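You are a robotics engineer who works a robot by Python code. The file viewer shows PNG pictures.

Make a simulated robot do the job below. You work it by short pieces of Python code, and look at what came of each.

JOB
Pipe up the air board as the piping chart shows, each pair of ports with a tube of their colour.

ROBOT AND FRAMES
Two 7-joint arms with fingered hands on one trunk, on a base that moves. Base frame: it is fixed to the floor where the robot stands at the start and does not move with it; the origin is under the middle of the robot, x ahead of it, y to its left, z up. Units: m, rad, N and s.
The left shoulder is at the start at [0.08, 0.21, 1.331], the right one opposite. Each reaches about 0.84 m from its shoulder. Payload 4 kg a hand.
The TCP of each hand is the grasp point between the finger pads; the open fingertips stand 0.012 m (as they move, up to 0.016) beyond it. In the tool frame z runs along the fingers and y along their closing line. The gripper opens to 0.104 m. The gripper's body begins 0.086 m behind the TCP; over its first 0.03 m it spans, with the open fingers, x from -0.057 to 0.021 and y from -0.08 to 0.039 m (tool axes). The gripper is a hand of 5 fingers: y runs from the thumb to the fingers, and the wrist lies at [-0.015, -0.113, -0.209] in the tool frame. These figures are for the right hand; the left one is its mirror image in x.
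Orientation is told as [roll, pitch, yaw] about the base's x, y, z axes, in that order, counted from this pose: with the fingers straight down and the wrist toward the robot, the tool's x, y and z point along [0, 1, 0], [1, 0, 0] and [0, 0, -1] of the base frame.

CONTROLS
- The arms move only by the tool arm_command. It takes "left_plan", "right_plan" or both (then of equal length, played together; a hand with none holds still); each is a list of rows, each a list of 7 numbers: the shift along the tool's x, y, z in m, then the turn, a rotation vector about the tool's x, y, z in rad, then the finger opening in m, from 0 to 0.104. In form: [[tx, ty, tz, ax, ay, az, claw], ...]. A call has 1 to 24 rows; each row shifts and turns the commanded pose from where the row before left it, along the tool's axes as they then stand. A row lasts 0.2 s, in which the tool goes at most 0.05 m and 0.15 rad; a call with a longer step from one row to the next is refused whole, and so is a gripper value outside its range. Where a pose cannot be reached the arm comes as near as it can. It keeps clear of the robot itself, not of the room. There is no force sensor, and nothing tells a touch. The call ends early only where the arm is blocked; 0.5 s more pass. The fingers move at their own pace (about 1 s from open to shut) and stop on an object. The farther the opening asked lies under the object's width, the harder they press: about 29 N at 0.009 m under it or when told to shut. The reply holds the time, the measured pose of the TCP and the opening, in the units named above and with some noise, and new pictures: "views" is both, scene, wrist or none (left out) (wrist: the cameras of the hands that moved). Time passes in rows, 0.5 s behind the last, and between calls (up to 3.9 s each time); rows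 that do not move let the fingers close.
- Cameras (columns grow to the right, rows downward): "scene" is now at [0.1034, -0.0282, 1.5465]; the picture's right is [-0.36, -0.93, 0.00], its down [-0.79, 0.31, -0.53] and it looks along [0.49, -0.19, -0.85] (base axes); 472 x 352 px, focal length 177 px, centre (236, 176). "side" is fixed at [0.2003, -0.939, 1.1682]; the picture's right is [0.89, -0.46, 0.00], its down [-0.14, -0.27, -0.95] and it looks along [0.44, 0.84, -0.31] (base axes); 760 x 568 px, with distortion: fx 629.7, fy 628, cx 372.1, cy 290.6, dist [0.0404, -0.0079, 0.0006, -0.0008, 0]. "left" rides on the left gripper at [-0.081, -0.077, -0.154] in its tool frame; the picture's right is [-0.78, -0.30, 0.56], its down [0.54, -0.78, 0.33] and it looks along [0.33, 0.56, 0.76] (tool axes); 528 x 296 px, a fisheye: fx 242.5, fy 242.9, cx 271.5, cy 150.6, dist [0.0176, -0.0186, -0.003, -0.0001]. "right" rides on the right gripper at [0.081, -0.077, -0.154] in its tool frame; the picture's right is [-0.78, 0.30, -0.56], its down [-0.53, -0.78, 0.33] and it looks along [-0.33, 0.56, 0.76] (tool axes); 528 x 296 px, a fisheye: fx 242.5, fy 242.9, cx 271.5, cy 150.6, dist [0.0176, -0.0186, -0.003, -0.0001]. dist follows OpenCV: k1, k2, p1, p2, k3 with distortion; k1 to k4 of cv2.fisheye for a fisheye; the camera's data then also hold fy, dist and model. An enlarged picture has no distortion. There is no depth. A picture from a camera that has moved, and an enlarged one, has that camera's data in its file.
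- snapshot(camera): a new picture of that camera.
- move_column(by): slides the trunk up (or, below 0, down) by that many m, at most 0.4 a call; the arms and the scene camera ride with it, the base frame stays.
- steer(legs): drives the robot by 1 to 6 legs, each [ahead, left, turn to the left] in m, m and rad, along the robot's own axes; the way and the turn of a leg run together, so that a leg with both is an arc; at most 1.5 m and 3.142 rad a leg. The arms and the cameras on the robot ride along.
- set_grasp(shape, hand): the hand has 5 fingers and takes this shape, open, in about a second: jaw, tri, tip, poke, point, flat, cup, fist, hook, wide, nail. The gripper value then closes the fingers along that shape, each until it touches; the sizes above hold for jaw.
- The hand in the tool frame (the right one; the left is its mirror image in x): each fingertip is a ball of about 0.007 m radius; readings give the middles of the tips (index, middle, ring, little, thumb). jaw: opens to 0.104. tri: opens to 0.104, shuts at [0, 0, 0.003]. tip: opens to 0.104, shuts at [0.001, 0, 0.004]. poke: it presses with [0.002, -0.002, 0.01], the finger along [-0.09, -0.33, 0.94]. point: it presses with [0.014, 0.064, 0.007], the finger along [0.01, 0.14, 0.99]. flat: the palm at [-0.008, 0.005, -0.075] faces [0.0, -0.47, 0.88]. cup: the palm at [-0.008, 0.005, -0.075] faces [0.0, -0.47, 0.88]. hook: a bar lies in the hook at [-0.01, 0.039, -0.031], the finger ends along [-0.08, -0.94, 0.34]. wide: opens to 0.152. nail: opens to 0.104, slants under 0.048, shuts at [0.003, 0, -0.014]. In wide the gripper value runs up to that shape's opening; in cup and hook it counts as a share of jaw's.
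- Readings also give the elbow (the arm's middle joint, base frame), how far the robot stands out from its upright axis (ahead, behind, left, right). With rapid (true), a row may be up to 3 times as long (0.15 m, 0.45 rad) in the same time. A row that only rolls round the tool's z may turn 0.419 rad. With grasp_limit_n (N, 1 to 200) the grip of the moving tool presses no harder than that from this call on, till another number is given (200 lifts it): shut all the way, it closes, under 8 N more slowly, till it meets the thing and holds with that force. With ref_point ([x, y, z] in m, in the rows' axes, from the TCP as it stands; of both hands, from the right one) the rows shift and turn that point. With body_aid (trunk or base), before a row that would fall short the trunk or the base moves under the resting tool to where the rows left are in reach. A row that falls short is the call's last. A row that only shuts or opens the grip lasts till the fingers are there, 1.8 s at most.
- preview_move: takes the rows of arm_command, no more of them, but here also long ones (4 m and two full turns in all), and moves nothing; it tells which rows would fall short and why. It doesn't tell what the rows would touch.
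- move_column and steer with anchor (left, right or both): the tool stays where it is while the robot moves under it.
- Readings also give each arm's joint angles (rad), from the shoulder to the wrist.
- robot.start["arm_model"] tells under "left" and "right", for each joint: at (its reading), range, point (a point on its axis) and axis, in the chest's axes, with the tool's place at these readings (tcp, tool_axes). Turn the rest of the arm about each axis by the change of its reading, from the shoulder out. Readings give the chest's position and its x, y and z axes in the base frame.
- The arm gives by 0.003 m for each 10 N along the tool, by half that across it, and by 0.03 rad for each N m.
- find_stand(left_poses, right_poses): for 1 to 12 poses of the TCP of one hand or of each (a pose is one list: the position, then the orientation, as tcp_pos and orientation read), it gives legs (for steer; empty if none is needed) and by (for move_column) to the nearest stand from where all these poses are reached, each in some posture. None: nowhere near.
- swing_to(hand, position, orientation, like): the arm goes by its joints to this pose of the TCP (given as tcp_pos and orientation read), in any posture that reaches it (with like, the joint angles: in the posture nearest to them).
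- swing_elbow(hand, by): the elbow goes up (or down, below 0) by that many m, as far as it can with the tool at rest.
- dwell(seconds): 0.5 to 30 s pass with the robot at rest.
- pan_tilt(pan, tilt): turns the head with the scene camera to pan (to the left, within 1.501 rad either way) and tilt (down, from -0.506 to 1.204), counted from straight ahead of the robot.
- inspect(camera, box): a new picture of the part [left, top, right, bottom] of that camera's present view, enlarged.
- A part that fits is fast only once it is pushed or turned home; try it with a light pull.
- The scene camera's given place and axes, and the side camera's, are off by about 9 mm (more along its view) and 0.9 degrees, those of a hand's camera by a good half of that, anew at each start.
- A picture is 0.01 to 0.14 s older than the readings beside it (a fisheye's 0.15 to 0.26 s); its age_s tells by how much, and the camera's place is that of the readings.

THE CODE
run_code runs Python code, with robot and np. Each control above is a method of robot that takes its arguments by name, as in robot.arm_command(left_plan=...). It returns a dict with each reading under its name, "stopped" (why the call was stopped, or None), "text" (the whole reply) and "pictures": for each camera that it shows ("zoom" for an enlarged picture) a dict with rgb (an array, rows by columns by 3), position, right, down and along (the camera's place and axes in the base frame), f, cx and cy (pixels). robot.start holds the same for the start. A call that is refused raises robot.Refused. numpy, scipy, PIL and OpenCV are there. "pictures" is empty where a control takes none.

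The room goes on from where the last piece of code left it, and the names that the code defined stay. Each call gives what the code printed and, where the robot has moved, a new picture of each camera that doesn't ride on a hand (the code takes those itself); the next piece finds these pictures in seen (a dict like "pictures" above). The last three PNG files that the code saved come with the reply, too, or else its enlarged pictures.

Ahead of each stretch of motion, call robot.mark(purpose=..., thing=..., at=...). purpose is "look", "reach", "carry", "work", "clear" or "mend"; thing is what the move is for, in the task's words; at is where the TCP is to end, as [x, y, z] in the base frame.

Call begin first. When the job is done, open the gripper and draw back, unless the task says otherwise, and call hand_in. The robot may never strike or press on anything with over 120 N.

Request:
begin()

```text
The code runs in /workdir/runs/start0.
t: 0.0
left_tcp_pos: [0.4931, 0.0294, 1.0848]
left_orientation: [0.0, 0.002, -0.001]
left_gripper_width: 0.1037
left_shape: jaw
left_fingertips: [[-0.006, 0.0579, 0.0032], [0.0105, 0.0588, 0.0045], [0.028, 0.0607, -0.0004], [0.0432, 0.0567, -0.0189], [0.0003, -0.0582, 0.0023]]
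left_joint angles: [-0.372, 0.574, -0.173, 1.799, -0.229, -1.794, 0.426]
left_elbow: [0.2156, 0.158, 1.067]
right_tcp_pos: [0.3151, -0.2895, 1.082]
right_orientation: [0.0, 0.001, 0.002]
right_gripper_width: 0.1036
right_shape: jaw
right_fingertips: [[0.0058, 0.0578, 0.0031], [-0.0104, 0.0598, 0.0037], [-0.0287, 0.0593, -0.0001], [-0.0426, 0.0569, -0.0194], [0.0, -0.0593, 0.0019]]
right_joint angles: [0.302, 0.091, 0.38, 2.48, 0.4, -2.007, -0.415]
right_elbow: [0.0875, -0.2042, 1.0314]
trunk travel left (down, up): [-0.706, 0.134]
robot x, y, heading: [0.001, 0.0023, 0.0]
stands out: [0.569, 0.27, 0.293, 0.353]
chest position: [0.0023, -0.0014, 1.3308]
chest axes: [[1.0, 0.0, -0.0019], [0.0, 1.0, 0.0006], [0.0019, -0.0006, 1.0]]
head pan, tilt: [-0.368, 1.014]
at 0 s; pictures: scene, side
```

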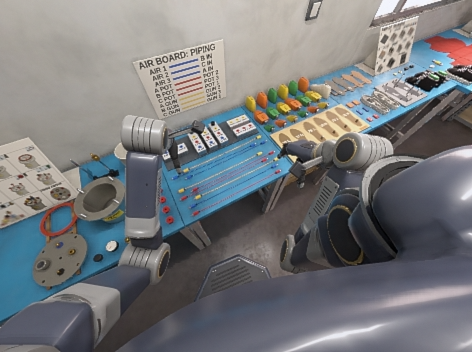

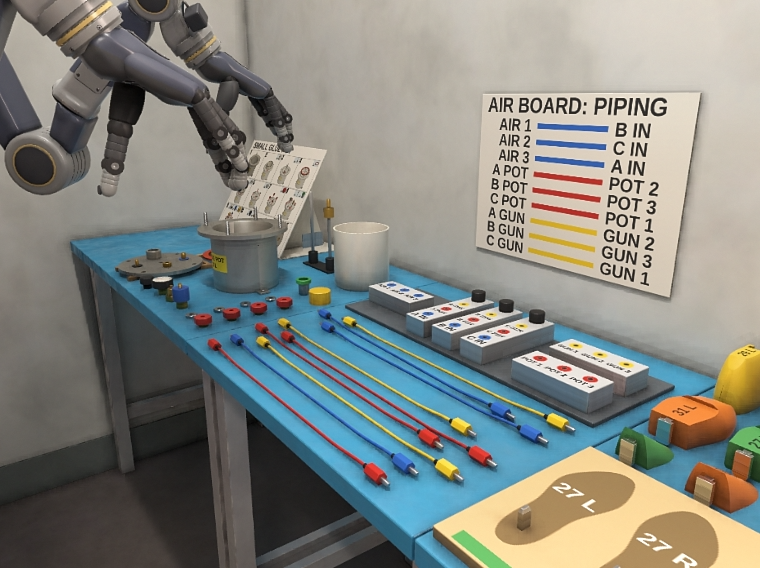

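```python
import pprint
print({k:v for k,v in robot.start.items() if k not in('pictures','text','arm_model')})
pprint.pprint(robot.start['arm_model'])
for k,p in robot.start['pictures'].items():
    print(k,{a:b for a,b in p.items() if a!='rgb'})
from PIL import Image
def zoom(cam,box,name=None):
    r=robot.inspect(camera=cam,box=box)
    p=r['pictures']['zoom']
    print(p['rgb'].shape,{a:b for a,b in p.items() if a!='rgb'})
    if name: Image.fromarray(p['rgb']).save(name)
    return p
z1=zoom('side',[460,80,720,310],'z1.png')
z2=zoom('side',[340,260,690,440],'z2.png')
z3=zoom('side',[190,290,600,510],'z3.png')
```

```text
{'stopped': None, 't': 0.0, 'left_tcp_pos': [0.4931, 0.0294, 1.0848], 'left_orientation': [0.0, 0.002, -0.001], 'left_gripper_width': 0.1037, 'left_shape': 'jaw', 'left_fingertips': [[-0.006, 0.0579, 0.0032], [0.0105, 0.0588, 0.0045], [0.028, 0.0607, -0.0004], [0.0432, 0.0567, -0.0189], [0.0003, -0.0582, 0.0023]], 'left_joint angles': [-0.372, 0.574, -0.173, 1.799, -0.229, -1.794, 0.426], 'left_elbow': [0.2156, 0.158, 1.067], 'right_tcp_pos': [0.3151, -0.2895, 1.082], 'right_orientation': [0.0, 0.001, 0.002], 'right_gripper_width': 0.1036, 'right_shape': 'jaw', 'right_fingertips': [[0.0058, 0.0578, 0.0031], [-0.0104, 0.0598, 0.0037], [-0.0287, 0.0593, -0.0001], [-0.0426, 0.0569, -0.0194], [0.0, -0.0593, 0.0019]], 'right_joint angles': [0.302, 0.091, 0.38, 2.48, 0.4, -2.007, -0.415], 'right_elbow': [0.0875, -0.2042, 1.0314], 'trunk travel left (down, up)': [-0.706, 0.134], 'robot x, y, heading': [0.001, 0.0023, 0.0], 'stands out': [0.569, 0.27, 0.293, 0.353], 'chest position': [0.0023, -0.0014, 1.3308], 'chest axes': [[1.0, 0.0, -0.0019], [0.0, 1.0, 0.0006], [0.0019, -0.0006, 1.0]], 'head pan, tilt': [-0.368, 1.014]}
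{'left': {'at': [-0.37193,
                 0.57439,
                 -0.17244,
                 1.79943,
                 -0.22934,
                 -1.79455,
                 0.42673],
          'axis': [[-0.0019, 0.0006, 1.0],
                   [-0.3634, -0.9316, -0.0001],
                   [-0.5077, 0.1979, 0.8385],
                   [-0.492, -0.8655, -0.0936],
                   [-0.5738, 0.4033, -0.7128],
                   [-0.3302, -0.9104, -0.2492],
                   [-0.6035, 0.0006, 0.7974]],
          'point': [[0.0774, 0.2108, 0.0701],
                    [0.0775, 0.2108, 0.0001],
                    [0.1232, 0.193, -0.0753],
                    [0.2157, 0.1606, -0.2622],
                    [0.2577, 0.1278, -0.1798],
                    [0.3747, 0.0456, -0.0344],
                    [0.417, 0.0455, -0.0902]],
          'range': [[-1.8675, 1.8675],
                    [-1.15192, 2.16421],
                    [-2.56563, 2.56563],
                    [0.03491, 2.56563],
                    [-2.86234, 2.86234],
                    [-2.00713, 2.00713],
                    [-3.00197, 3.00197]],
          'slides': [False, False, False, False, False, False, False],
          'tcp': [0.4886, 0.0304, -0.2434],
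          'tool_axes': [[0.0003, 1.0, -0.0006],
                        [1.0, -0.0003, 0.0021],
                        [0.0021, -0.0006, -1.0]]},
 'right': {'at': [0.30212,
                  0.09006,
                  0.38066,
                  2.47976,
                  0.39916,
                  -2.0073,
                  -0.41591],
           'axis': [[0.0019, -0.0006, -1.0],
                    [-0.2976, -0.9547, 0.0],
                    [0.0878, -0.0274, -0.9958],
                    [-0.6295, -0.7763, -0.0341],
                    [0.4052, -0.3655, 0.838],
                    [-0.3223, -0.9149, -0.2432],
                    [0.604, -0.0009, -0.797]],
           'point': [[0.0774, -0.2092, 0.0704],
                     [0.0775, -0.2092, 0.0004],
                     [0.0854, -0.2117, -0.0893],
                     [0.0884, -0.2048, -0.3001],
                     [0.1141, -0.2296, -0.2087],
                     [0.1967, -0.3042, -0.0378],
                     [0.239, -0.3043, -0.0936]],
           'range': [[-1.8675, 1.8675],
                     [-1.15192, 2.16421],
                     [-2.56563, 2.56563],
                     [0.03491, 2.56563],
                     [-2.86234, 2.86234],
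                     [-2.00713, 2.00713],
                     [-3.00197, 3.00197]],
           'slides': [False, False, False, False, False, False, False],
           'tcp': [0.3108, -0.2894, -0.2467],
           'tool_axes': [[0.0003, 1.0, -0.001],
                         [1.0, -0.0003, 0.0028],
                         [0.0028, -0.001, -1.0]]}}
scene {'position': array([ 0.1034, -0.0282,  1.5465]), 'right': array([-3.605e-01, -9.327e-01,  1.000e-04]), 'down': array([-0.7926,  0.3063, -0.5271]), 'along': array([ 0.4917, -0.1901, -0.8498]), 'f': 176.7, 'cx': 236.0, 'cy': 176.0, 'age_s': 0.034}
right {'position': array([ 0.2381, -0.2098,  1.2365]), 'right': array([ 0.2964, -0.7764,  0.5562]), 'down': array([-0.7779, -0.5341, -0.331 ]), 'along': array([ 0.5541, -0.3346, -0.7622]), 'f': 242.5, 'cx': 271.5, 'cy': 150.6, 'fy': 242.9, 'dist': array([ 0.0176, -0.0186, -0.003 , -0.0001]), 'model': 'fisheye', 'age_s': 0.234}
left {'position': array([ 0.4167, -0.0524,  1.2384]), 'right': array([-0.2978, -0.7753, -0.5569]), 'down': array([-0.7766,  0.536 , -0.3309]), 'along': array([ 0.5551,  0.334 , -0.7618]), 'f': 242.5, 'cx': 271.5, 'cy': 150.6, 'fy': 242.9, 'dist': array([ 0.0176, -0.0186, -0.003 , -0.0001]), 'model': 'fisheye', 'age_s': 0.208}
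side {'position': array([ 0.2003, -0.939 ,  1.1682]), 'right': array([ 0.8868, -0.4622,  0.    ]), 'down': array([-0.1421, -0.2726, -0.9516]), 'along': array([ 0.4398,  0.8438, -0.3074]), 'f': 629.7, 'cx': 372.1, 'cy': 290.6, 'fy': 628.0, 'dist': array([ 0.0404, -0.0079,  0.0006, -0.0008,  0.    ]), 'model': 'radial', 'age_s': 0.037}
(568, 760, 3) {'position': array([ 0.2003, -0.939 ,  1.1682]), 'right': array([ 0.8868, -0.4622,  0.    ]), 'down': array([-0.1421, -0.2726, -0.9516]), 'along': array([ 0.4398,  0.8438, -0.3074]), 'f': 1558.2, 'cx': -154.6, 'cy': 520.2, 'age_s': 0.037}
(568, 760, 3) {'position': array([ 0.2003, -0.939 ,  1.1682]), 'right': array([ 0.8868, -0.4622,  0.    ]), 'down': array([-0.1421, -0.2726, -0.9516]), 'along': array([ 0.4398,  0.8438, -0.3074]), 'f': 1377.9, 'cx': 70.1, 'cy': 154.2, 'age_s': 0.037}
(568, 760, 3) {'position': array([ 0.2003, -0.939 ,  1.1682]), 'right': array([ 0.8868, -0.4622,  0.    ]), 'down': array([-0.1421, -0.2726, -0.9516]), 'along': array([ 0.4398,  0.8438, -0.3074]), 'f': 1172.0, 'cx': 337.5, 'cy': 81.0, 'age_s': 0.037}
at 0 s; pictures: z1.png, z2.png, z3.png
```

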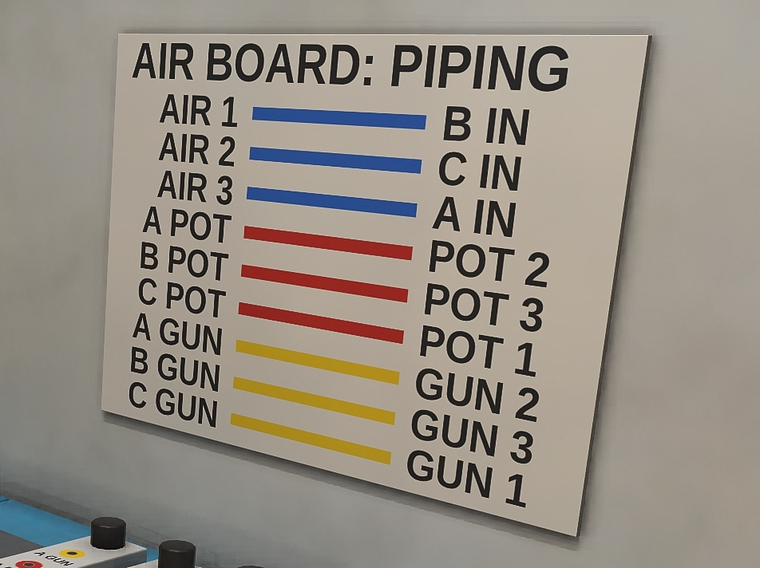

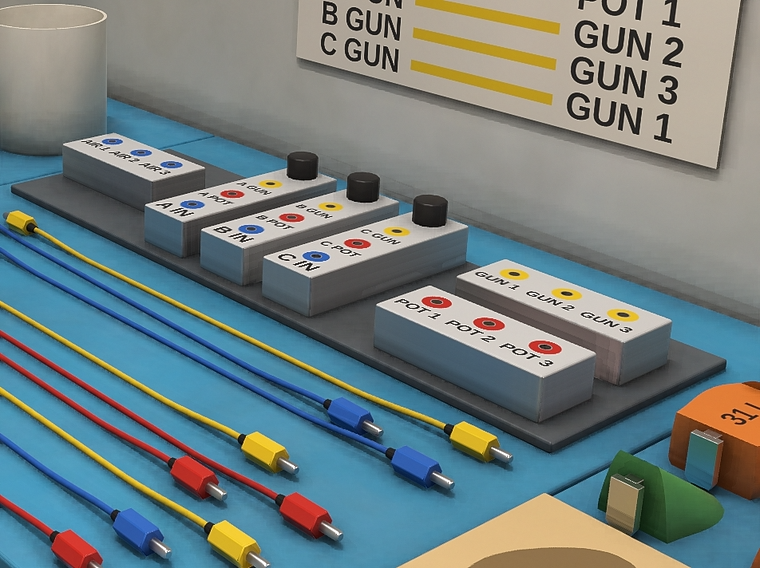

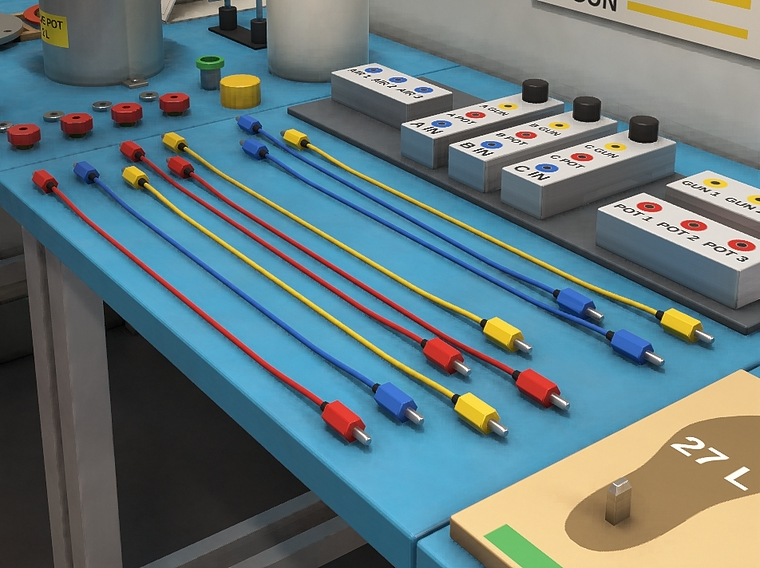

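```python
s1=zoom('scene',[150,95,300,235],'z1.png')
for k in('left','right'):
    Image.fromarray(robot.start['pictures'][k]['rgb']).resize((1056,592),Image.LANCZOS).save(k+'.png')
```

```text
(352, 472, 3) {'position': array([ 0.1034, -0.0282,  1.5465]), 'right': array([-3.605e-01, -9.327e-01,  1.000e-04]), 'down': array([-0.7926,  0.3063, -0.5271]), 'along': array([ 0.4917, -0.1901, -0.8498]), 'f': 444.3, 'cx': 263.7, 'cy': 203.7, 'age_s': 0.034}
at 0 s; pictures: z1.png, left.png, right.png
```

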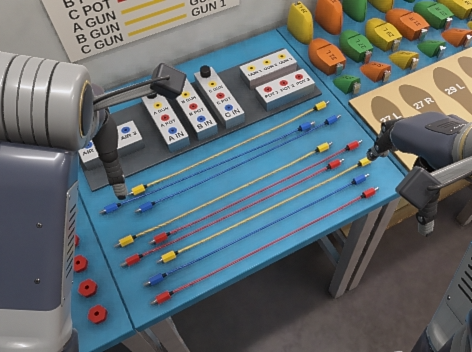

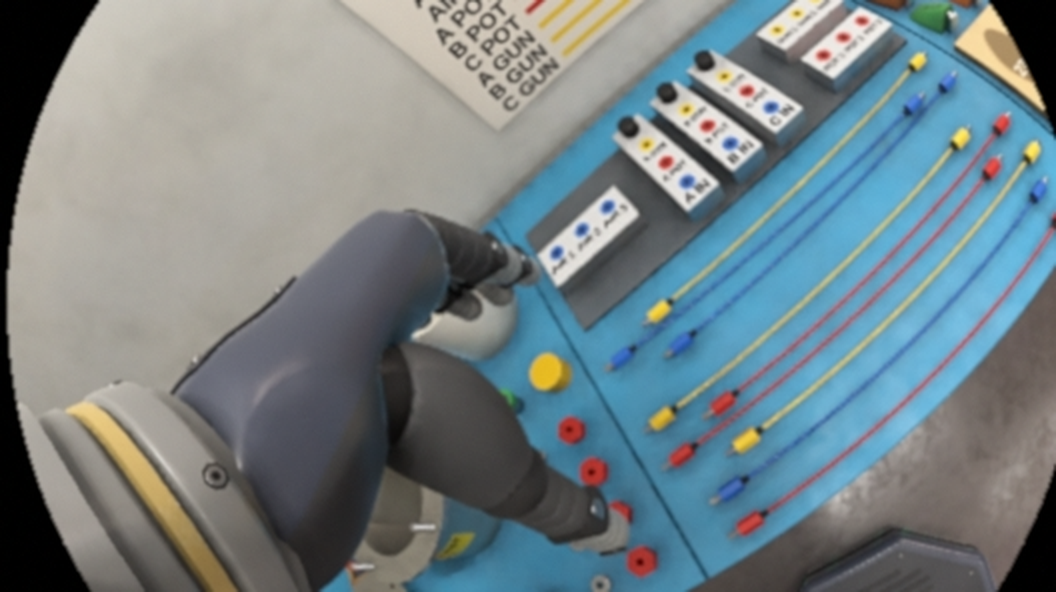

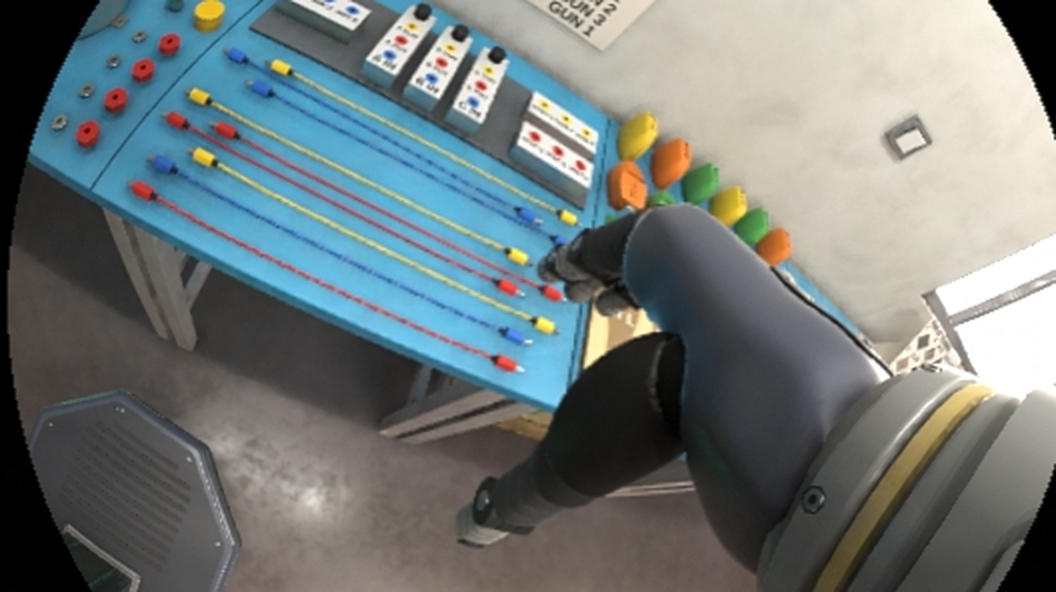

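```python
import cv2, pickle
from PIL import ImageDraw
def Z(cam,box,name=None):
    r=robot.inspect(camera=cam,box=box)
    p=r['pictures']['zoom']
    if name: Image.fromarray(p['rgb']).save(name)
    return p
a1=Z('side',[360,270,490,368],'z1.png')
a2=Z('side',[440,290,570,388],'z2.png')
a3=Z('side',[500,330,660,450],'z3.png')
for p in (a1,a2,a3): print({a:b for a,b in p.items() if a in('f','cx','cy')})
```

```text
{'f': 3644.6, 'cx': 74.0, 'cy': 119.3}
{'f': 3647.6, 'cx': -387.9, 'cy': 3.7}
{'f': 2983.1, 'cx': -599.1, 'cy': -185.6}
at 0 s; pictures: z1.png, z2.png, z3.png
```

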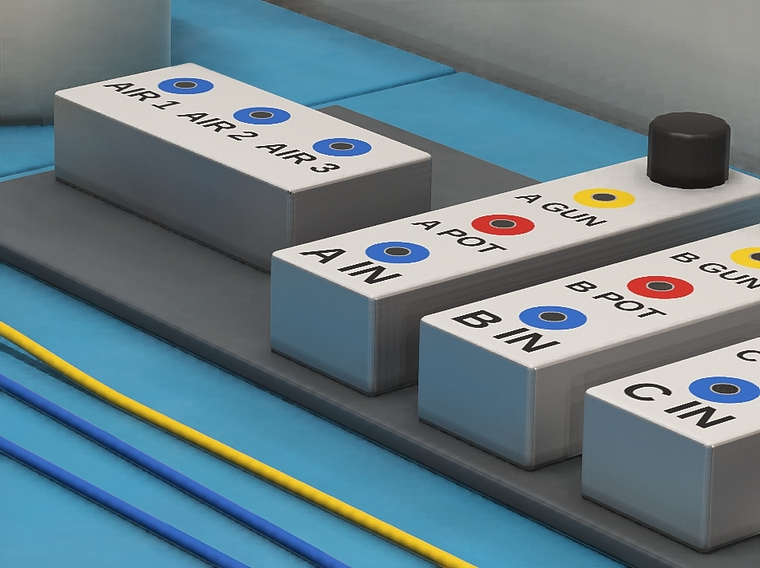

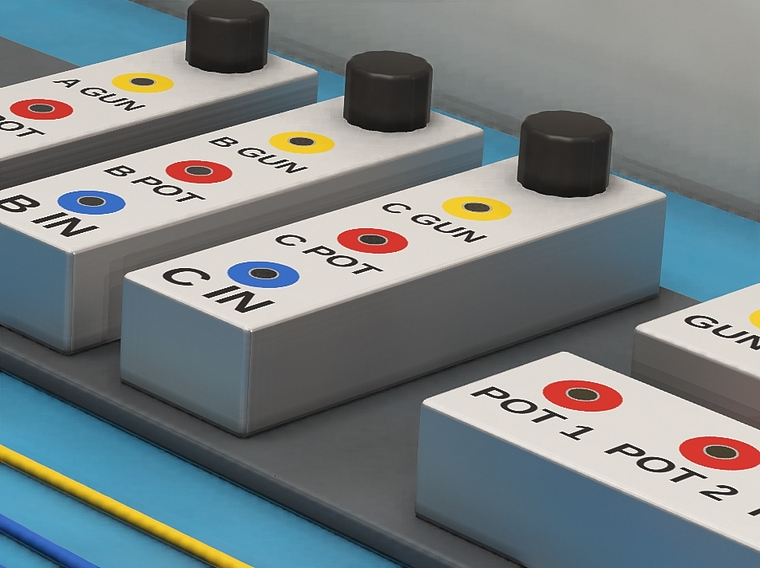

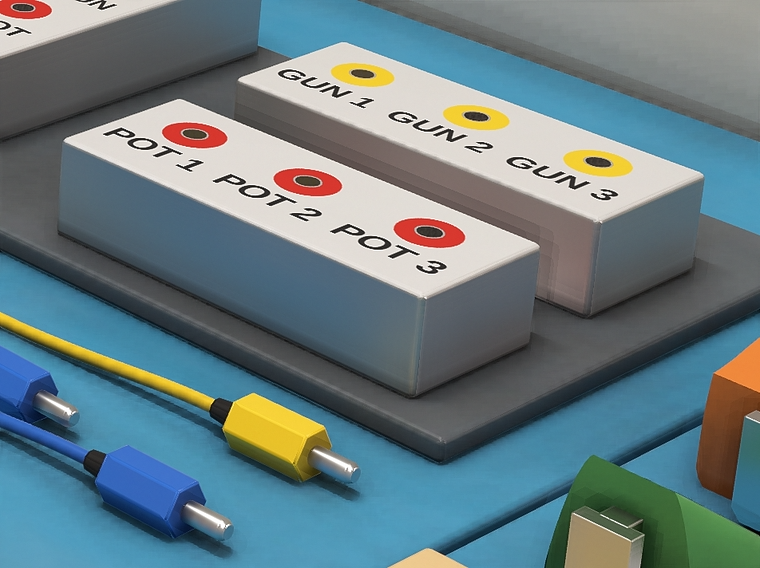

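```python
b1=Z('side',[350,410,480,508],'z1.png')
b2=Z('side',[460,380,590,478],'z2.png')
b3=Z('side',[195,295,375,380],'z3.png')
for p in (b1,b2,b3): print({a:b for a,b in p.items() if a in('f','cx','cy')})
```

```text
{'f': 3675.1, 'cx': 129.9, 'cy': -697.0}
{'f': 3656.7, 'cx': -504.2, 'cy': -517.8}
{'f': 2668.1, 'cx': 747.4, 'cy': 85.0}
at 0 s; pictures: z1.png, z2.png, z3.png
```

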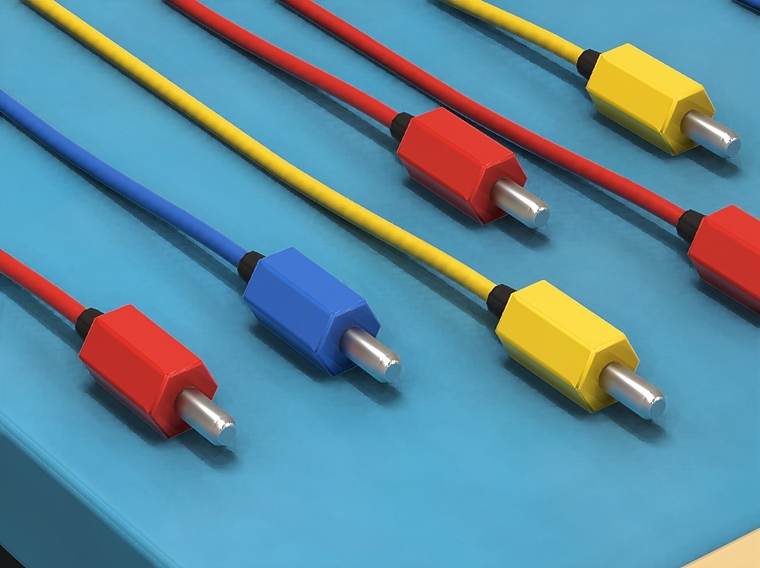

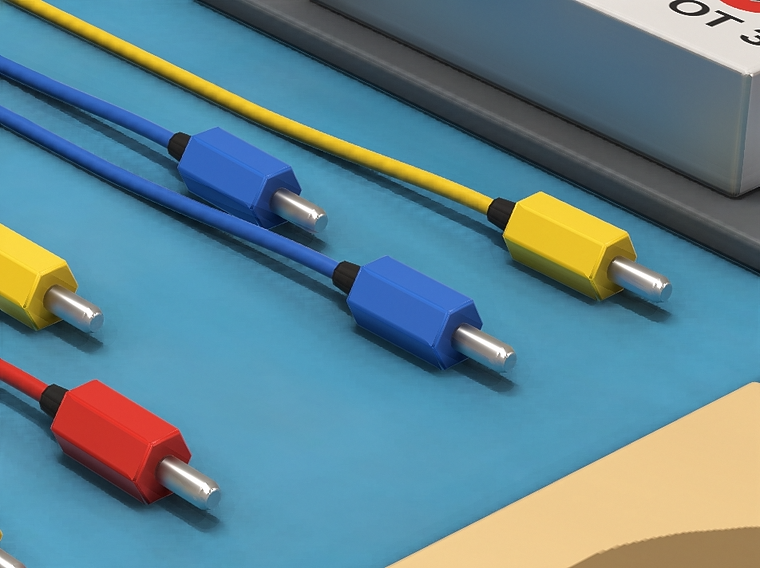

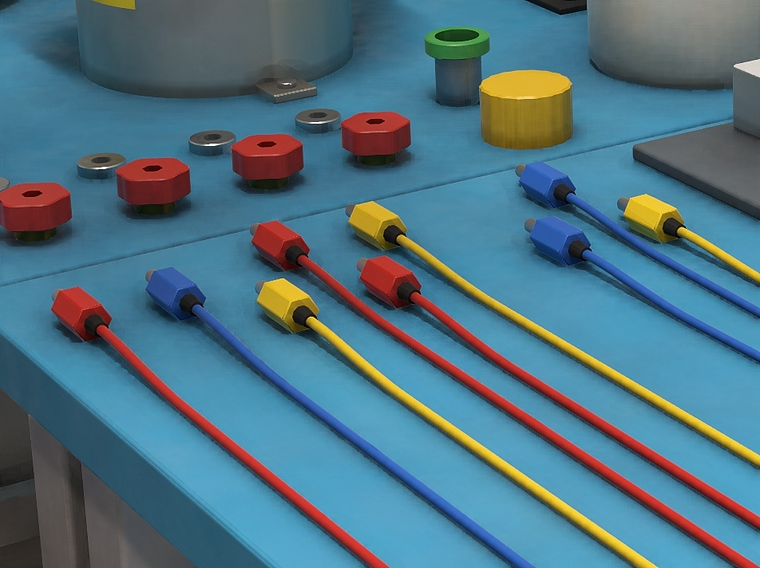

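```python
c1=Z('left',[255,30,385,150],'z1.png')
c2=Z('left',[330,0,460,80],'z2.png')
c3=Z('right',[135,0,305,110],'z3.png')
for p in (c1,c2,c3): print({a:b for a,b in p.items() if a!='rgb'},p['rgb'].shape)
```

```text
{'position': array([ 0.4167, -0.0524,  1.2384]), 'right': array([-0.2978, -0.7753, -0.5569]), 'down': array([-0.7766,  0.536 , -0.3309]), 'along': array([ 0.5551,  0.334 , -0.7618]), 'f': 839.8, 'cx': 62.2, 'cy': 511.9, 'age_s': 0.208} (528, 528, 3)
{'position': array([ 0.4167, -0.0524,  1.2384]), 'right': array([-0.2978, -0.7753, -0.5569]), 'down': array([-0.7766,  0.536 , -0.3309]), 'along': array([ 0.5551,  0.334 , -0.7618]), 'f': 549.9, 'cx': -139.2, 'cy': 613.8, 'age_s': 0.208} (528, 528, 3)
{'position': array([ 0.2381, -0.2098,  1.2365]), 'right': array([ 0.2964, -0.7764,  0.5562]), 'down': array([-0.7779, -0.5341, -0.331 ]), 'along': array([ 0.5541, -0.3346, -0.7622]), 'f': 584.5, 'cx': 434.4, 'cy': 552.7, 'age_s': 0.234} (528, 528, 3)
at 0 s; pictures: z1.png, z2.png, z3.png
```

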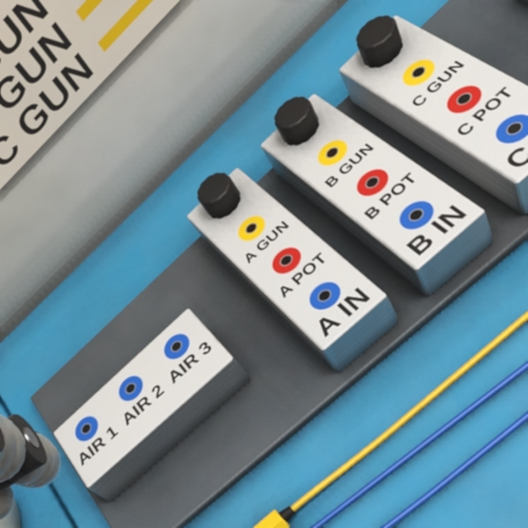

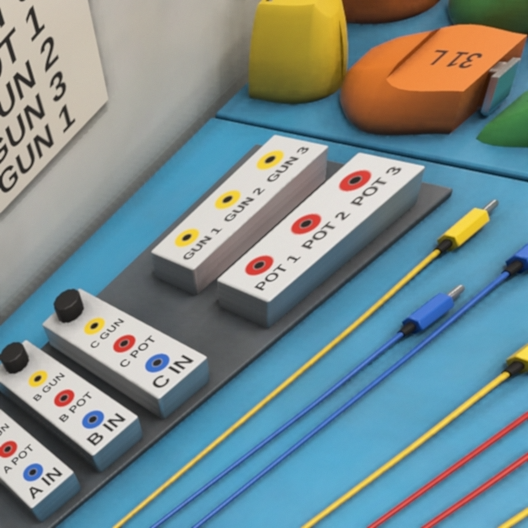

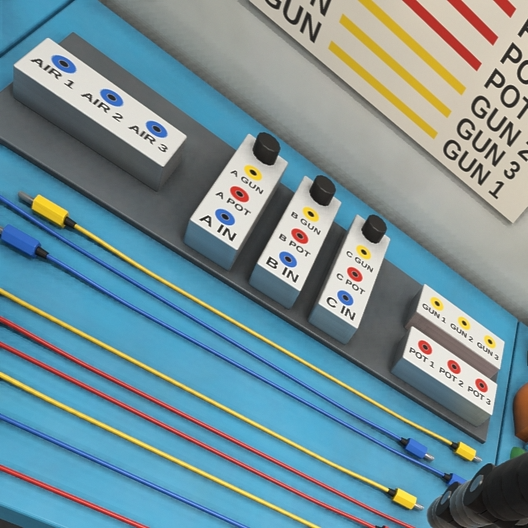

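```python
from scipy.spatial.transform import Rotation as Rot
from scipy.optimize import least_squares
np.set_printoptions(precision=4,suppress=True,linewidth=160)
def camR(p):
    M=np.array([p['right'],p['down'],p['along']]).T
    U,_,Vt=np.linalg.svd(M); return U@Vt
def ray(p,u,v):
    fy=p.get('fy',p['f'])
    x=(u-p['cx'])/p['f']; y=(v-p['cy'])/fy
    m=p.get('model')
    if m=='fisheye':
        K=np.eye(3); x,y=cv2.fisheye.undistortPoints(np.array([[[x,y]]],float),K,np.array(p['dist'],float))[0,0]
    elif m=='radial':
        x,y=cv2.undistortPoints(np.array([[[x,y]]],float),np.eye(3),np.array(p['dist'],float))[0,0]
    d=camR(p)@np.array([x,y,1.]); return np.array(p['position'],float),d/np.linalg.norm(d)
def proj(p,X):
    X=np.atleast_2d(np.array(X,float)); c=(X-p['position'])@camR(p)
    fy=p.get('fy',p['f']); m=p.get('model')
    if m=='fisheye':
        r=np.hypot(c[:,0],c[:,1]); th=np.arctan2(r,c[:,2]); k=p['dist']
        td=th*(1+k[0]*th**2+k[1]*th**4+k[2]*th**6+k[3]*th**8)
        x=c[:,0]/np.maximum(r,1e-12)*td; y=c[:,1]/np.maximum(r,1e-12)*td
    else:
        x=c[:,0]/c[:,2]; y=c[:,1]/c[:,2]
        if m=='radial':
            k1,k2,p1,p2,k3=p['dist']; r2=x*x+y*y; s=1+k1*r2+k2*r2**2+k3*r2**3
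            x,y=x*s+2*p1*x*y+p2*(r2+2*x*x), y*s+p1*(r2+2*y*y)+2*p2*x*y
    o=np.c_[x*p['f']+p['cx'],y*fy+p['cy']]
    return o[0] if len(o)==1 else o
def tri(rays):
    A=np.zeros((3,3));b=np.zeros(3)
    for o,d in rays:
        P=np.eye(3)-np.outer(d,d);A+=P;b+=P@o
    X=np.linalg.solve(A,b)
    return X,[np.linalg.norm(np.cross(X-o,d)) for o,d in rays]
def onz(p,u,v,z):
    o,d=ray(p,u,v); return o+d*(z-o[2])/d[2]
obs={'AIR1':[(a1,185,85),(c1,86,428),(c3,64,63)],'AIR2':[(a1,262,115),(c1,131,388),(c3,111,97)],'AIR3':[(a1,341,147),(c1,177,346),(c3,156,129)],
'AIN':[(a1,397,251),(c1,325,295),(c3,225,217)],'APOT':[(a1,503,224),(c1,286,260),(c3,239,194)],'AGUN':[(a1,604,197),(c1,251,228),(c3,253,173)],
'BIN':[(a2,91,201),(c1,417,215),(c3,288,259)],'BPOT':[(a2,199,171),(c1,372,182),(c3,300,236)],'BGUN':[(a2,301,142),(c1,332,152),(c3,311,215)],
'CIN':[(a2,263,273),(c1,514,128),(c3,345,297)],'CPOT':[(a2,372,240),(c1,464,99),(c3,354,274)],'CGUN':[(a2,477,207),(c1,418,72),(c3,364,252)],
'POT1':[(a3,194,134),(c2,259,265),(c3,424,347)],'POT2':[(a3,307,181),(c2,306,224),(c3,454,367)],'POT3':[(a3,429,232),(c2,355,180),(c3,481,385)],
'GUN1':[(a3,362,74),(c2,186,238),(c3,436,304)],'GUN2':[(a3,476,116),(c2,227,199),(c3,464,323)],'GUN3':[(a3,598,162),(c2,270,160),(c3,490,342)]}
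P0={}
for k,o in obs.items():
    X,e=tri([ray(*q) for q in o]);P0[k]=X;print(k,X,np.array(e))
```

```text
AIR1 [0.7866 0.1072 0.792 ] [0.0023 0.0062 0.0081]
AIR2 [0.7922 0.0654 0.7921] [0.0028 0.0064 0.0088]
AIR3 [0.7977 0.0234 0.7925] [0.0026 0.0066 0.0088]
AIN [ 0.7591 -0.0715  0.7939] [0.0024 0.0062 0.0081]
APOT [ 0.8014 -0.065   0.7933] [0.0026 0.0065 0.0087]
AGUN [ 0.8432 -0.0591  0.7933] [0.0027 0.0065 0.0088]
BIN [ 0.7686 -0.1388  0.7943] [0.0025 0.0061 0.008 ]
BPOT [ 0.811  -0.1327  0.794 ] [0.0024 0.0063 0.0082]
BGUN [ 0.8526 -0.1269  0.7938] [0.0024 0.0066 0.0087]
CIN [ 0.7788 -0.2055  0.7948] [0.0023 0.0065 0.0083]
CPOT [ 0.8205 -0.1996  0.7943] [0.0026 0.0068 0.0089]
CGUN [ 0.8626 -0.194   0.7945] [0.0025 0.0065 0.0085]
POT1 [ 0.7995 -0.3076  0.795 ] [0.0026 0.007  0.0089]
POT2 [ 0.8054 -0.3498  0.7954] [0.0024 0.0064 0.0081]
POT3 [ 0.8118 -0.3911  0.7955] [0.0024 0.007  0.0086]
GUN1 [ 0.8794 -0.2963  0.7944] [0.0029 0.0071 0.0093]
GUN2 [ 0.8855 -0.3383  0.7953] [0.0025 0.007  0.0089]
GUN3 [ 0.8912 -0.3802  0.7954] [0.0027 0.0067 0.0087]
at 0 s; pictures: none, as the robot has not moved
```

```python
d1=Z('left',[295,140,400,280],'z1.png')
d2=Z('left',[440,15,528,125],'z2.png')
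d3=Z('right',[235,95,300,195],'z3.png')
for p in (d1,d2,d3): print({a:b for a,b in p.items() if a in('f','cx','cy')},p['rgb'].shape)
```

```text
{'f': 746.5, 'cx': -17.2, 'cy': 35.8} (528, 528, 3)
{'f': 261.6, 'cx': -33.2, 'cy': 560.8} (528, 528, 3)
{'f': 1254.8, 'cx': 285.2, 'cy': 294.1} (528, 528, 3)
at 0 s; pictures: z1.png, z2.png, z3.png
```

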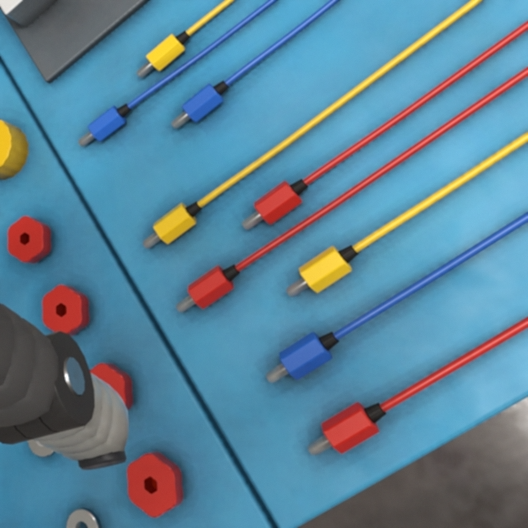

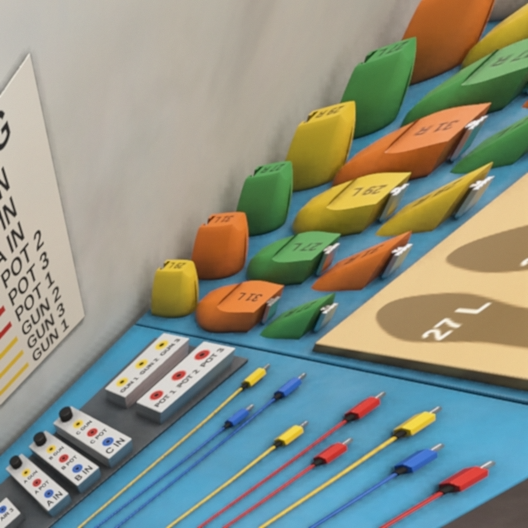

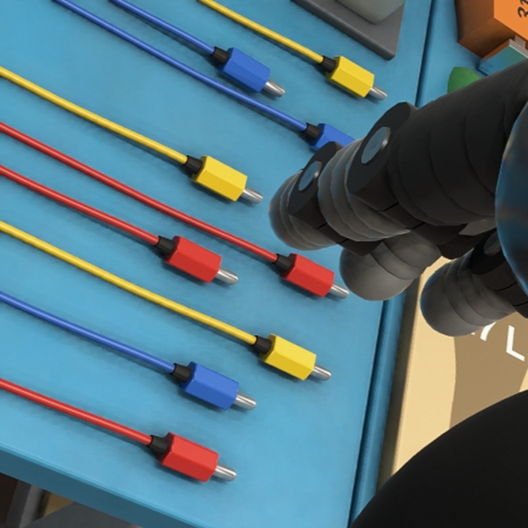

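```python
e1=Z('scene',[130,150,330,300],'z1.png')
e2=Z('side',[0,0,320,240],'z2.png')
e3=Z('right',[55,15,150,110],'z3.png')
for p in (e1,e2,e3): print({a:b for a,b in p.items() if a in('f','cx','cy')},p['rgb'].shape)
```

```text
{'f': 414.7, 'cx': 250.1, 'cy': 61.0} (352, 472, 3)
{'f': 1497.6, 'cx': 877.4, 'cy': 687.6} (568, 760, 3)
{'f': 545.3, 'cx': 828.4, 'cy': 573.0} (528, 528, 3)
at 0 s; pictures: z1.png, z2.png, z3.png
```

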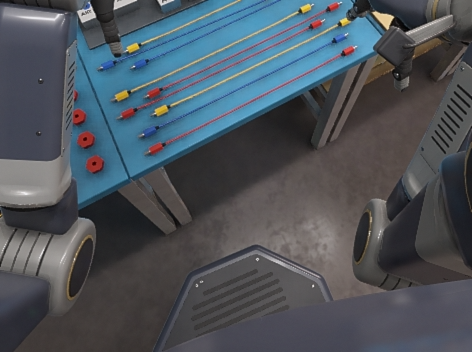

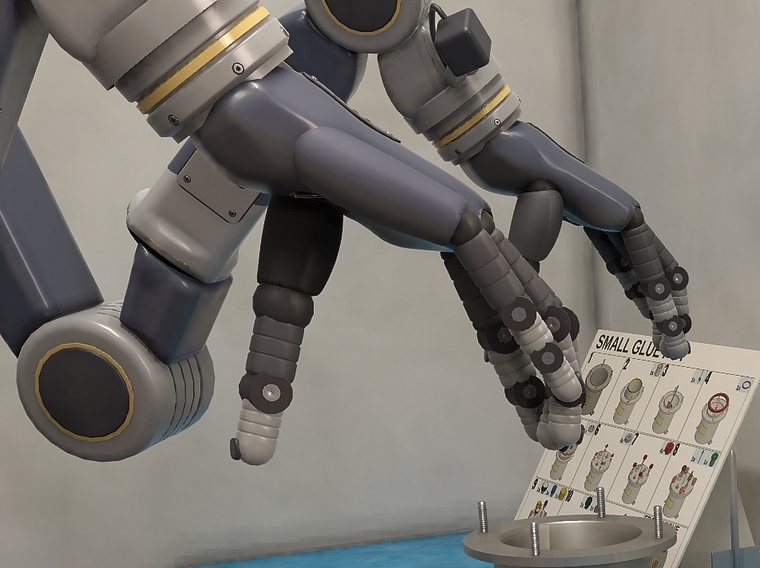

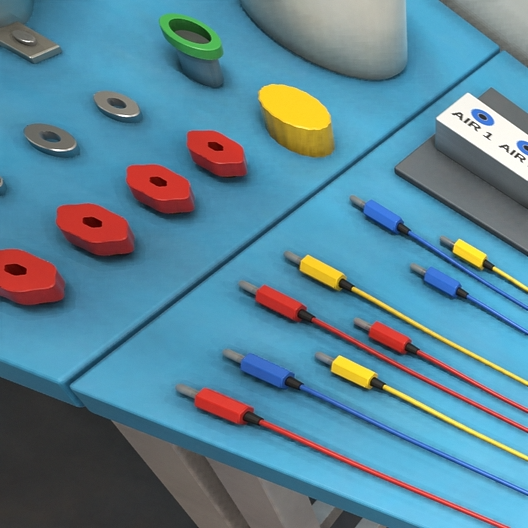

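```python
COL={'AIR':'b','IN':'b','POT':'r','GUN':'y'}
def pcol(k): return 'b' if ('AIR' in k or 'IN' in k) else ('r' if 'POT' in k else 'y')
SIZE={'scene':(472,352),'side':(760,568),'left':(528,296),'right':(528,296)}
def snap(cam): return robot.snapshot(camera=cam)['pictures'][cam]
def zat(cam,base,X,hw,name=None):
    u,v=proj(base,X); W,H=SIZE[cam]
    hh=hw*(H/W if cam in('scene','side') else 1)
    u=np.clip(u,hw,W-hw); v=np.clip(v,hh,H-hh)
    return Z(cam,[int(round(u-hw)),int(round(v-hh)),int(round(u+hw)),int(round(v+hh))],name)
def cscore(rgb,c):
    a=rgb.astype(np.float32); R,G,B=a[...,0],a[...,1],a[...,2]; s=R+G+B+30
    if c=='r': return (R-np.maximum(G,B))/s*3
    if c=='y': return (np.minimum(R,G)-B)/s*3
    return (B-np.maximum(R,G))/s*3
def ring(p,X,c,R=0.009,show=None):
    # edge-fit of the ring's outer rim near the projection of X
    uv=proj(p,X); sc=cv2.GaussianBlur(cscore(p['rgb'],c),(0,0),0.8)
    H,W=sc.shape
    ang=np.linspace(0,2*np.pi,48,endpoint=False)
    circ=proj(p,X+R*np.c_[np.cos(ang),np.sin(ang),0*ang])-uv
    rad=np.linalg.norm(circ,axis=1).max()
    m=(sc>{'r':0.45,'y':0.45,'b':0.3}[c]).astype(np.uint8)
    cs,_=cv2.findContours(m,cv2.RETR_EXTERNAL,cv2.CHAIN_APPROX_NONE)
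    A0=cv2.contourArea(circ.astype(np.float32)); best=None
    for q in cs:
        if len(q)<12: continue
        A=cv2.contourArea(q)
        if not 0.5*A0<A<1.8*A0: continue
        e=cv2.fitEllipse(q); Ae=np.pi*e[1][0]*e[1][1]/4
        if abs(A/Ae-1)>0.06: continue
        d=np.linalg.norm(np.array(e[0])-uv)
        if d<2.2*rad and (best is None or d<best[0]): best=(d,e,A/A0)
    if best is None: return None
    return np.array(best[1][0]),best[2]
base0=dict(robot.start['pictures'])
OBS0=[]
for cam,hw in(('side',62),('left',26),('right',26),('scene',38)):
    for k,X in P0.items():
        u,v=proj(base0[cam],X)
        if not(3<u<SIZE[cam][0]-3 and 3<v<SIZE[cam][1]-3): continue
        p=zat(cam,base0[cam],X,hw)
        r=ring(p,X,pcol(k))
        if r is not None:
            OBS0.append((cam,k,{a:b for a,b in p.items() if a!='rgb'},r[0]))
            print(cam,k,r[0]-proj(p,X),round(r[1],2),p['f'])
```

```text
side AIR1 [ 6.3222 -3.4621] 1.03 3839.0
side AIR2 [ 7.0231 -4.2454] 1.02 3839.0
side AIR3 [ 8.1177 -4.0971] 1.04 3860.0
side AIN [ 7.9594 -1.7996] 1.05 3839.0
side APOT [ 7.8734 -3.0718] 1.1 3842.5
side AGUN [ 8.0962 -3.2851] 1.05 3839.0
side BIN [ 9.0753 -1.2527] 1.06 3867.6
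side BPOT [ 7.9965 -2.3679] 1.11 3867.6
side BGUN [ 8.4481 -3.211 ] 1.06 3872.7
side CIN [8.9681 0.4206] 1.07 3842.5
side CPOT [10.0837 -1.6788] 1.12 3842.5
side CGUN [ 8.6627 -1.1936] 1.07 3880.4
side POT1 [11.6873 -0.0623] 1.12 3842.5
side POT2 [11.4161 -0.2785] 1.13 3845.8
side POT3 [11.473   0.7629] 1.12 3890.1
side GUN1 [11.697  -2.6325] 1.1 3886.7
side GUN2 [10.678  -0.4155] 1.1 3845.8
side GUN3 [11.1559 -1.2738] 1.09 3849.2
left AIR1 [  8.6746 -17.5165] 1.09 1969.7
left AIR2 [  8.5118 -18.9608] 1.09 1969.7
left AIR3 [  8.4991 -20.1786] 1.09 1969.7
left AIN [ 11.1833 -20.2081] 1.1 1969.7
left APOT [ 12.25   -21.4861] 1.13 1969.7
left AGUN [ 11.0009 -21.3654] 1.1 1969.7
left BIN [ 13.1808 -21.0766] 1.1 1867.8
left BPOT [ 13.0742 -21.8433] 1.13 1908.0
left BGUN [ 11.0312 -22.007 ] 1.1 1889.5
left CIN [ 16.3408 -19.9047] 1.1 1614.2
left CPOT [ 14.9664 -22.018 ] 1.13 1675.3
left CGUN [ 13.4078 -19.9025] 1.1 1661.0
left POT1 [ 15.8449 -19.2371] 1.12 1231.1
left POT2 [ 13.8304 -17.6756] 1.11 1100.5
left POT3 [ 15.9994 -17.5688] 1.1 1013.5
left GUN1 [ 16.0542 -22.3456] 1.11 1394.9
left GUN2 [ 16.2464 -20.3513] 1.1 1331.9
right AIR3 [-24.1987  -1.4005] 1.07 1518.7
right AIN [-24.8632  -1.466 ] 1.07 1616.9
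right APOT [-24.3189  -1.1872] 1.11 1635.9
right AGUN [-24.4     -1.0246] 1.09 1655.3
right BIN [-25.7956  -1.8933] 1.07 1812.3
right BPOT [-24.8154  -1.1283] 1.11 1759.9
right BGUN [-24.5913  -2.0317] 1.08 1728.7
right CIN [-25.8165  -0.7222] 1.07 1969.7
right CPOT [-25.047   -2.1293] 1.1 1926.9
right CGUN [-26.1665  -1.924 ] 1.08 1871.4
right POT1 [-22.9943  -2.4344] 1.1 1969.7
right POT2 [-23.7169  -3.9559] 1.11 1969.7
right POT3 [-22.8293  -3.3572] 1.09 1969.7
right GUN1 [-23.103   -2.8147] 1.09 1969.7
right GUN2 [-24.5504  -2.5303] 1.08 1969.7
right GUN3 [-24.1291  -4.1786] 1.07 1969.7
at 0 s; pictures: 087_zoom.png, 088_zoom.png, 089_zoom.png
```

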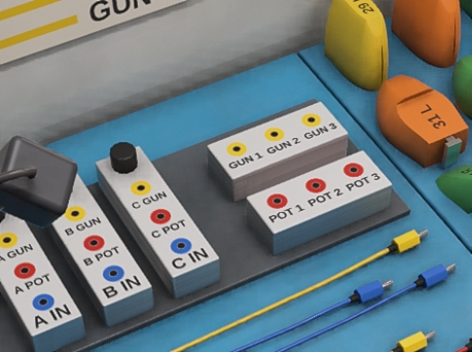

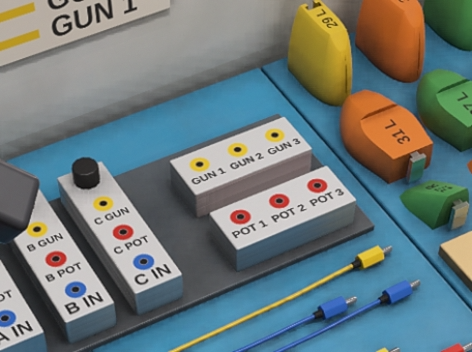

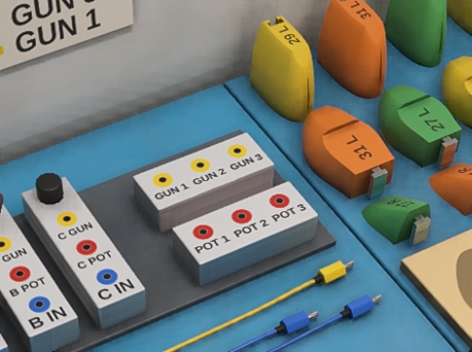

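```python
for i in range(4):
    r=robot.snapshot(camera='right'); print(r.keys() if i==0 else '',r.get('t'),r.get('right_tcp_pos'),r.get('right_orientation'),r['pictures']['right']['position'],r['pictures']['right']['along'])
p=zat('scene',base0['scene'],P0['CPOT'],38)
im=Image.fromarray(p['rgb']).resize((944,704),Image.LANCZOS);d=ImageDraw.Draw(im)
for k,X in P0.items():
    u,v=proj(p,X)*2+0.5; d.ellipse([u-3,v-3,u+3,v+3],outline='lime')
im.save('z1.png')
print(r['text'])
```

```text
dict_keys(['stopped', 'text', 'taken', 'pictures']) None None None [ 0.2381 -0.2098  1.2365] [ 0.5541 -0.3346 -0.7622]
 None None None [ 0.2381 -0.2098  1.2365] [ 0.5541 -0.3346 -0.7622]
 None None None [ 0.2381 -0.2098  1.2365] [ 0.5541 -0.3346 -0.7622]
 None None None [ 0.2381 -0.2098  1.2365] [ 0.5541 -0.3346 -0.7622]
taken
at 0 s; pictures: z1.png
```

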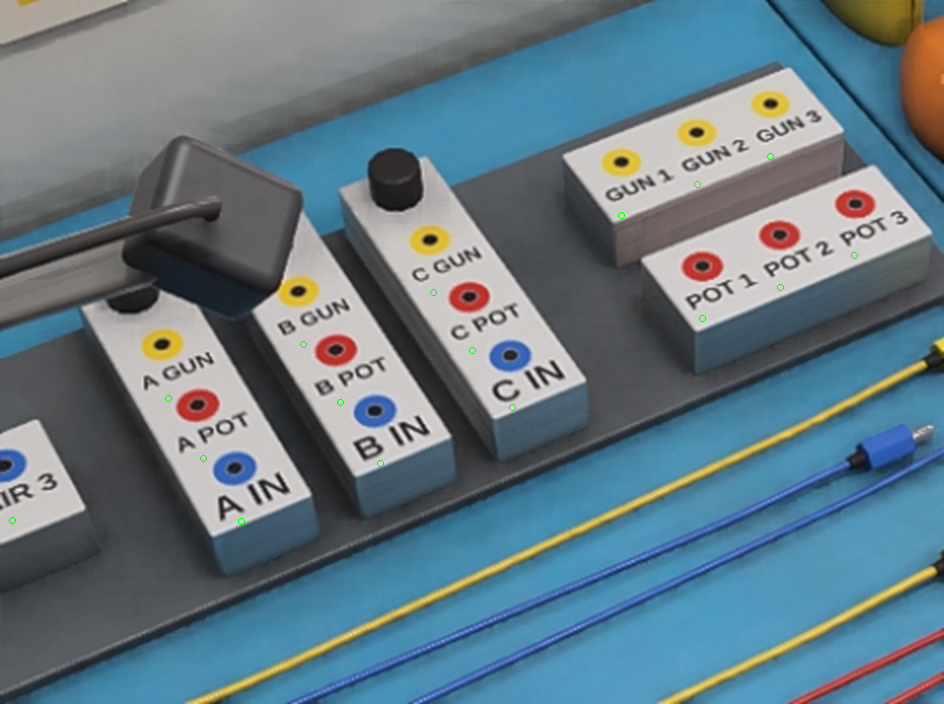

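```python
def strip(p): return {a:b for a,b in p.items() if a!='rgb'}
for k,X in P0.items():
    if k in('AIR1','AIR2'): continue
    p=zat('scene',base0['scene'],X+[0.03,0,0],38)
    q=dict(p); q['cy']=p['cy']-26.5; q['cx']=p['cx']-1
    r=ring(q,X,pcol(k))
    if r is not None: OBS0.append(('scene',k,strip(p),r[0]))
print(len(OBS0))
# rough plug centres: tube 0 is nearest the board ... tube 8 nearest the robot
TC='ybbyrrybr'
Lpx={0:((165,53),(653,219)),1:((106,124),(544,185)),2:((203,104),(557,241)),3:((174,225),(377,224)),4:((278,203),(389,281)),5:((210,288),(279,245)),6:((325,269),(286,305)),7:((306,356),(175,293)),8:((350,428),(81,314))}
PL0={}
for i,(l,s) in Lpx.items():
    X,e=tri([ray(d1,*l),ray(b3,*s)]); PL0[i,'L']=X; print(i,'L',X,np.array(e))
Rpx={0:[(d3,353,77),(b2,568,245)],1:[(d2,289,387),(b2,414,311)],2:[(d3,244,71),(b2,239,178)],3:[(d3,222,178),(b1,650,99)],4:[(d3,196,260),(b1,461,165)],5:[(d3,308,275),(b2,121,440)],6:[(d3,292,358),(b1,567,345)],7:[(d3,213,386),(b1,311,311)],8:[(d3,191,457),(b1,148,370)]}
for i,o in Rpx.items():
    X,e=tri([ray(*q) for q in o]); PL0[i,'R']=X; print(i,'R',X,np.array(e))
```

```text
67
0 L [0.6606 0.0305 0.7616] [0.0007 0.0007]
1 L [0.6367 0.0916 0.7615] [0.0012 0.0012]
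2 L [0.6133 0.0246 0.762 ] [0.0008 0.0008]
3 L [0.5525 0.0784 0.7619] [0.0001 0.0001]
4 L [0.5348 0.0142 0.7623] [0.0006 0.0006]
5 L [0.5086 0.0754 0.7613] [0.0006 0.0006]
6 L [0.4906 0.0099 0.762 ] [0.001 0.001]
7 L [0.4549 0.0428 0.7617] [0.0006 0.0006]
8 L [0.4165 0.0401 0.7611] [0.0005 0.0005]
0 R [ 0.7408 -0.4122  0.7578] [0.002 0.002]
1 R [ 0.686  -0.427   0.7666] [0.0012 0.0012]
2 R [ 0.6959 -0.3531  0.7565] [0.0027 0.0027]
3 R [ 0.6252 -0.3654  0.7578] [0.0016 0.0016]
4 R [ 0.574  -0.3699  0.7585] [0.0014 0.0014]
5 R [ 0.6065 -0.4288  0.7576] [0.0018 0.0018]
6 R [ 0.5568 -0.4353  0.7591] [0.0011 0.0011]
7 R [ 0.5193 -0.4021  0.7589] [0.0009 0.0009]
8 R [ 0.4819 -0.4049  0.759 ] [0.0008 0.0008]
at 0 s; pictures: 108_zoom.png, 109_zoom.png, 110_zoom.png
```

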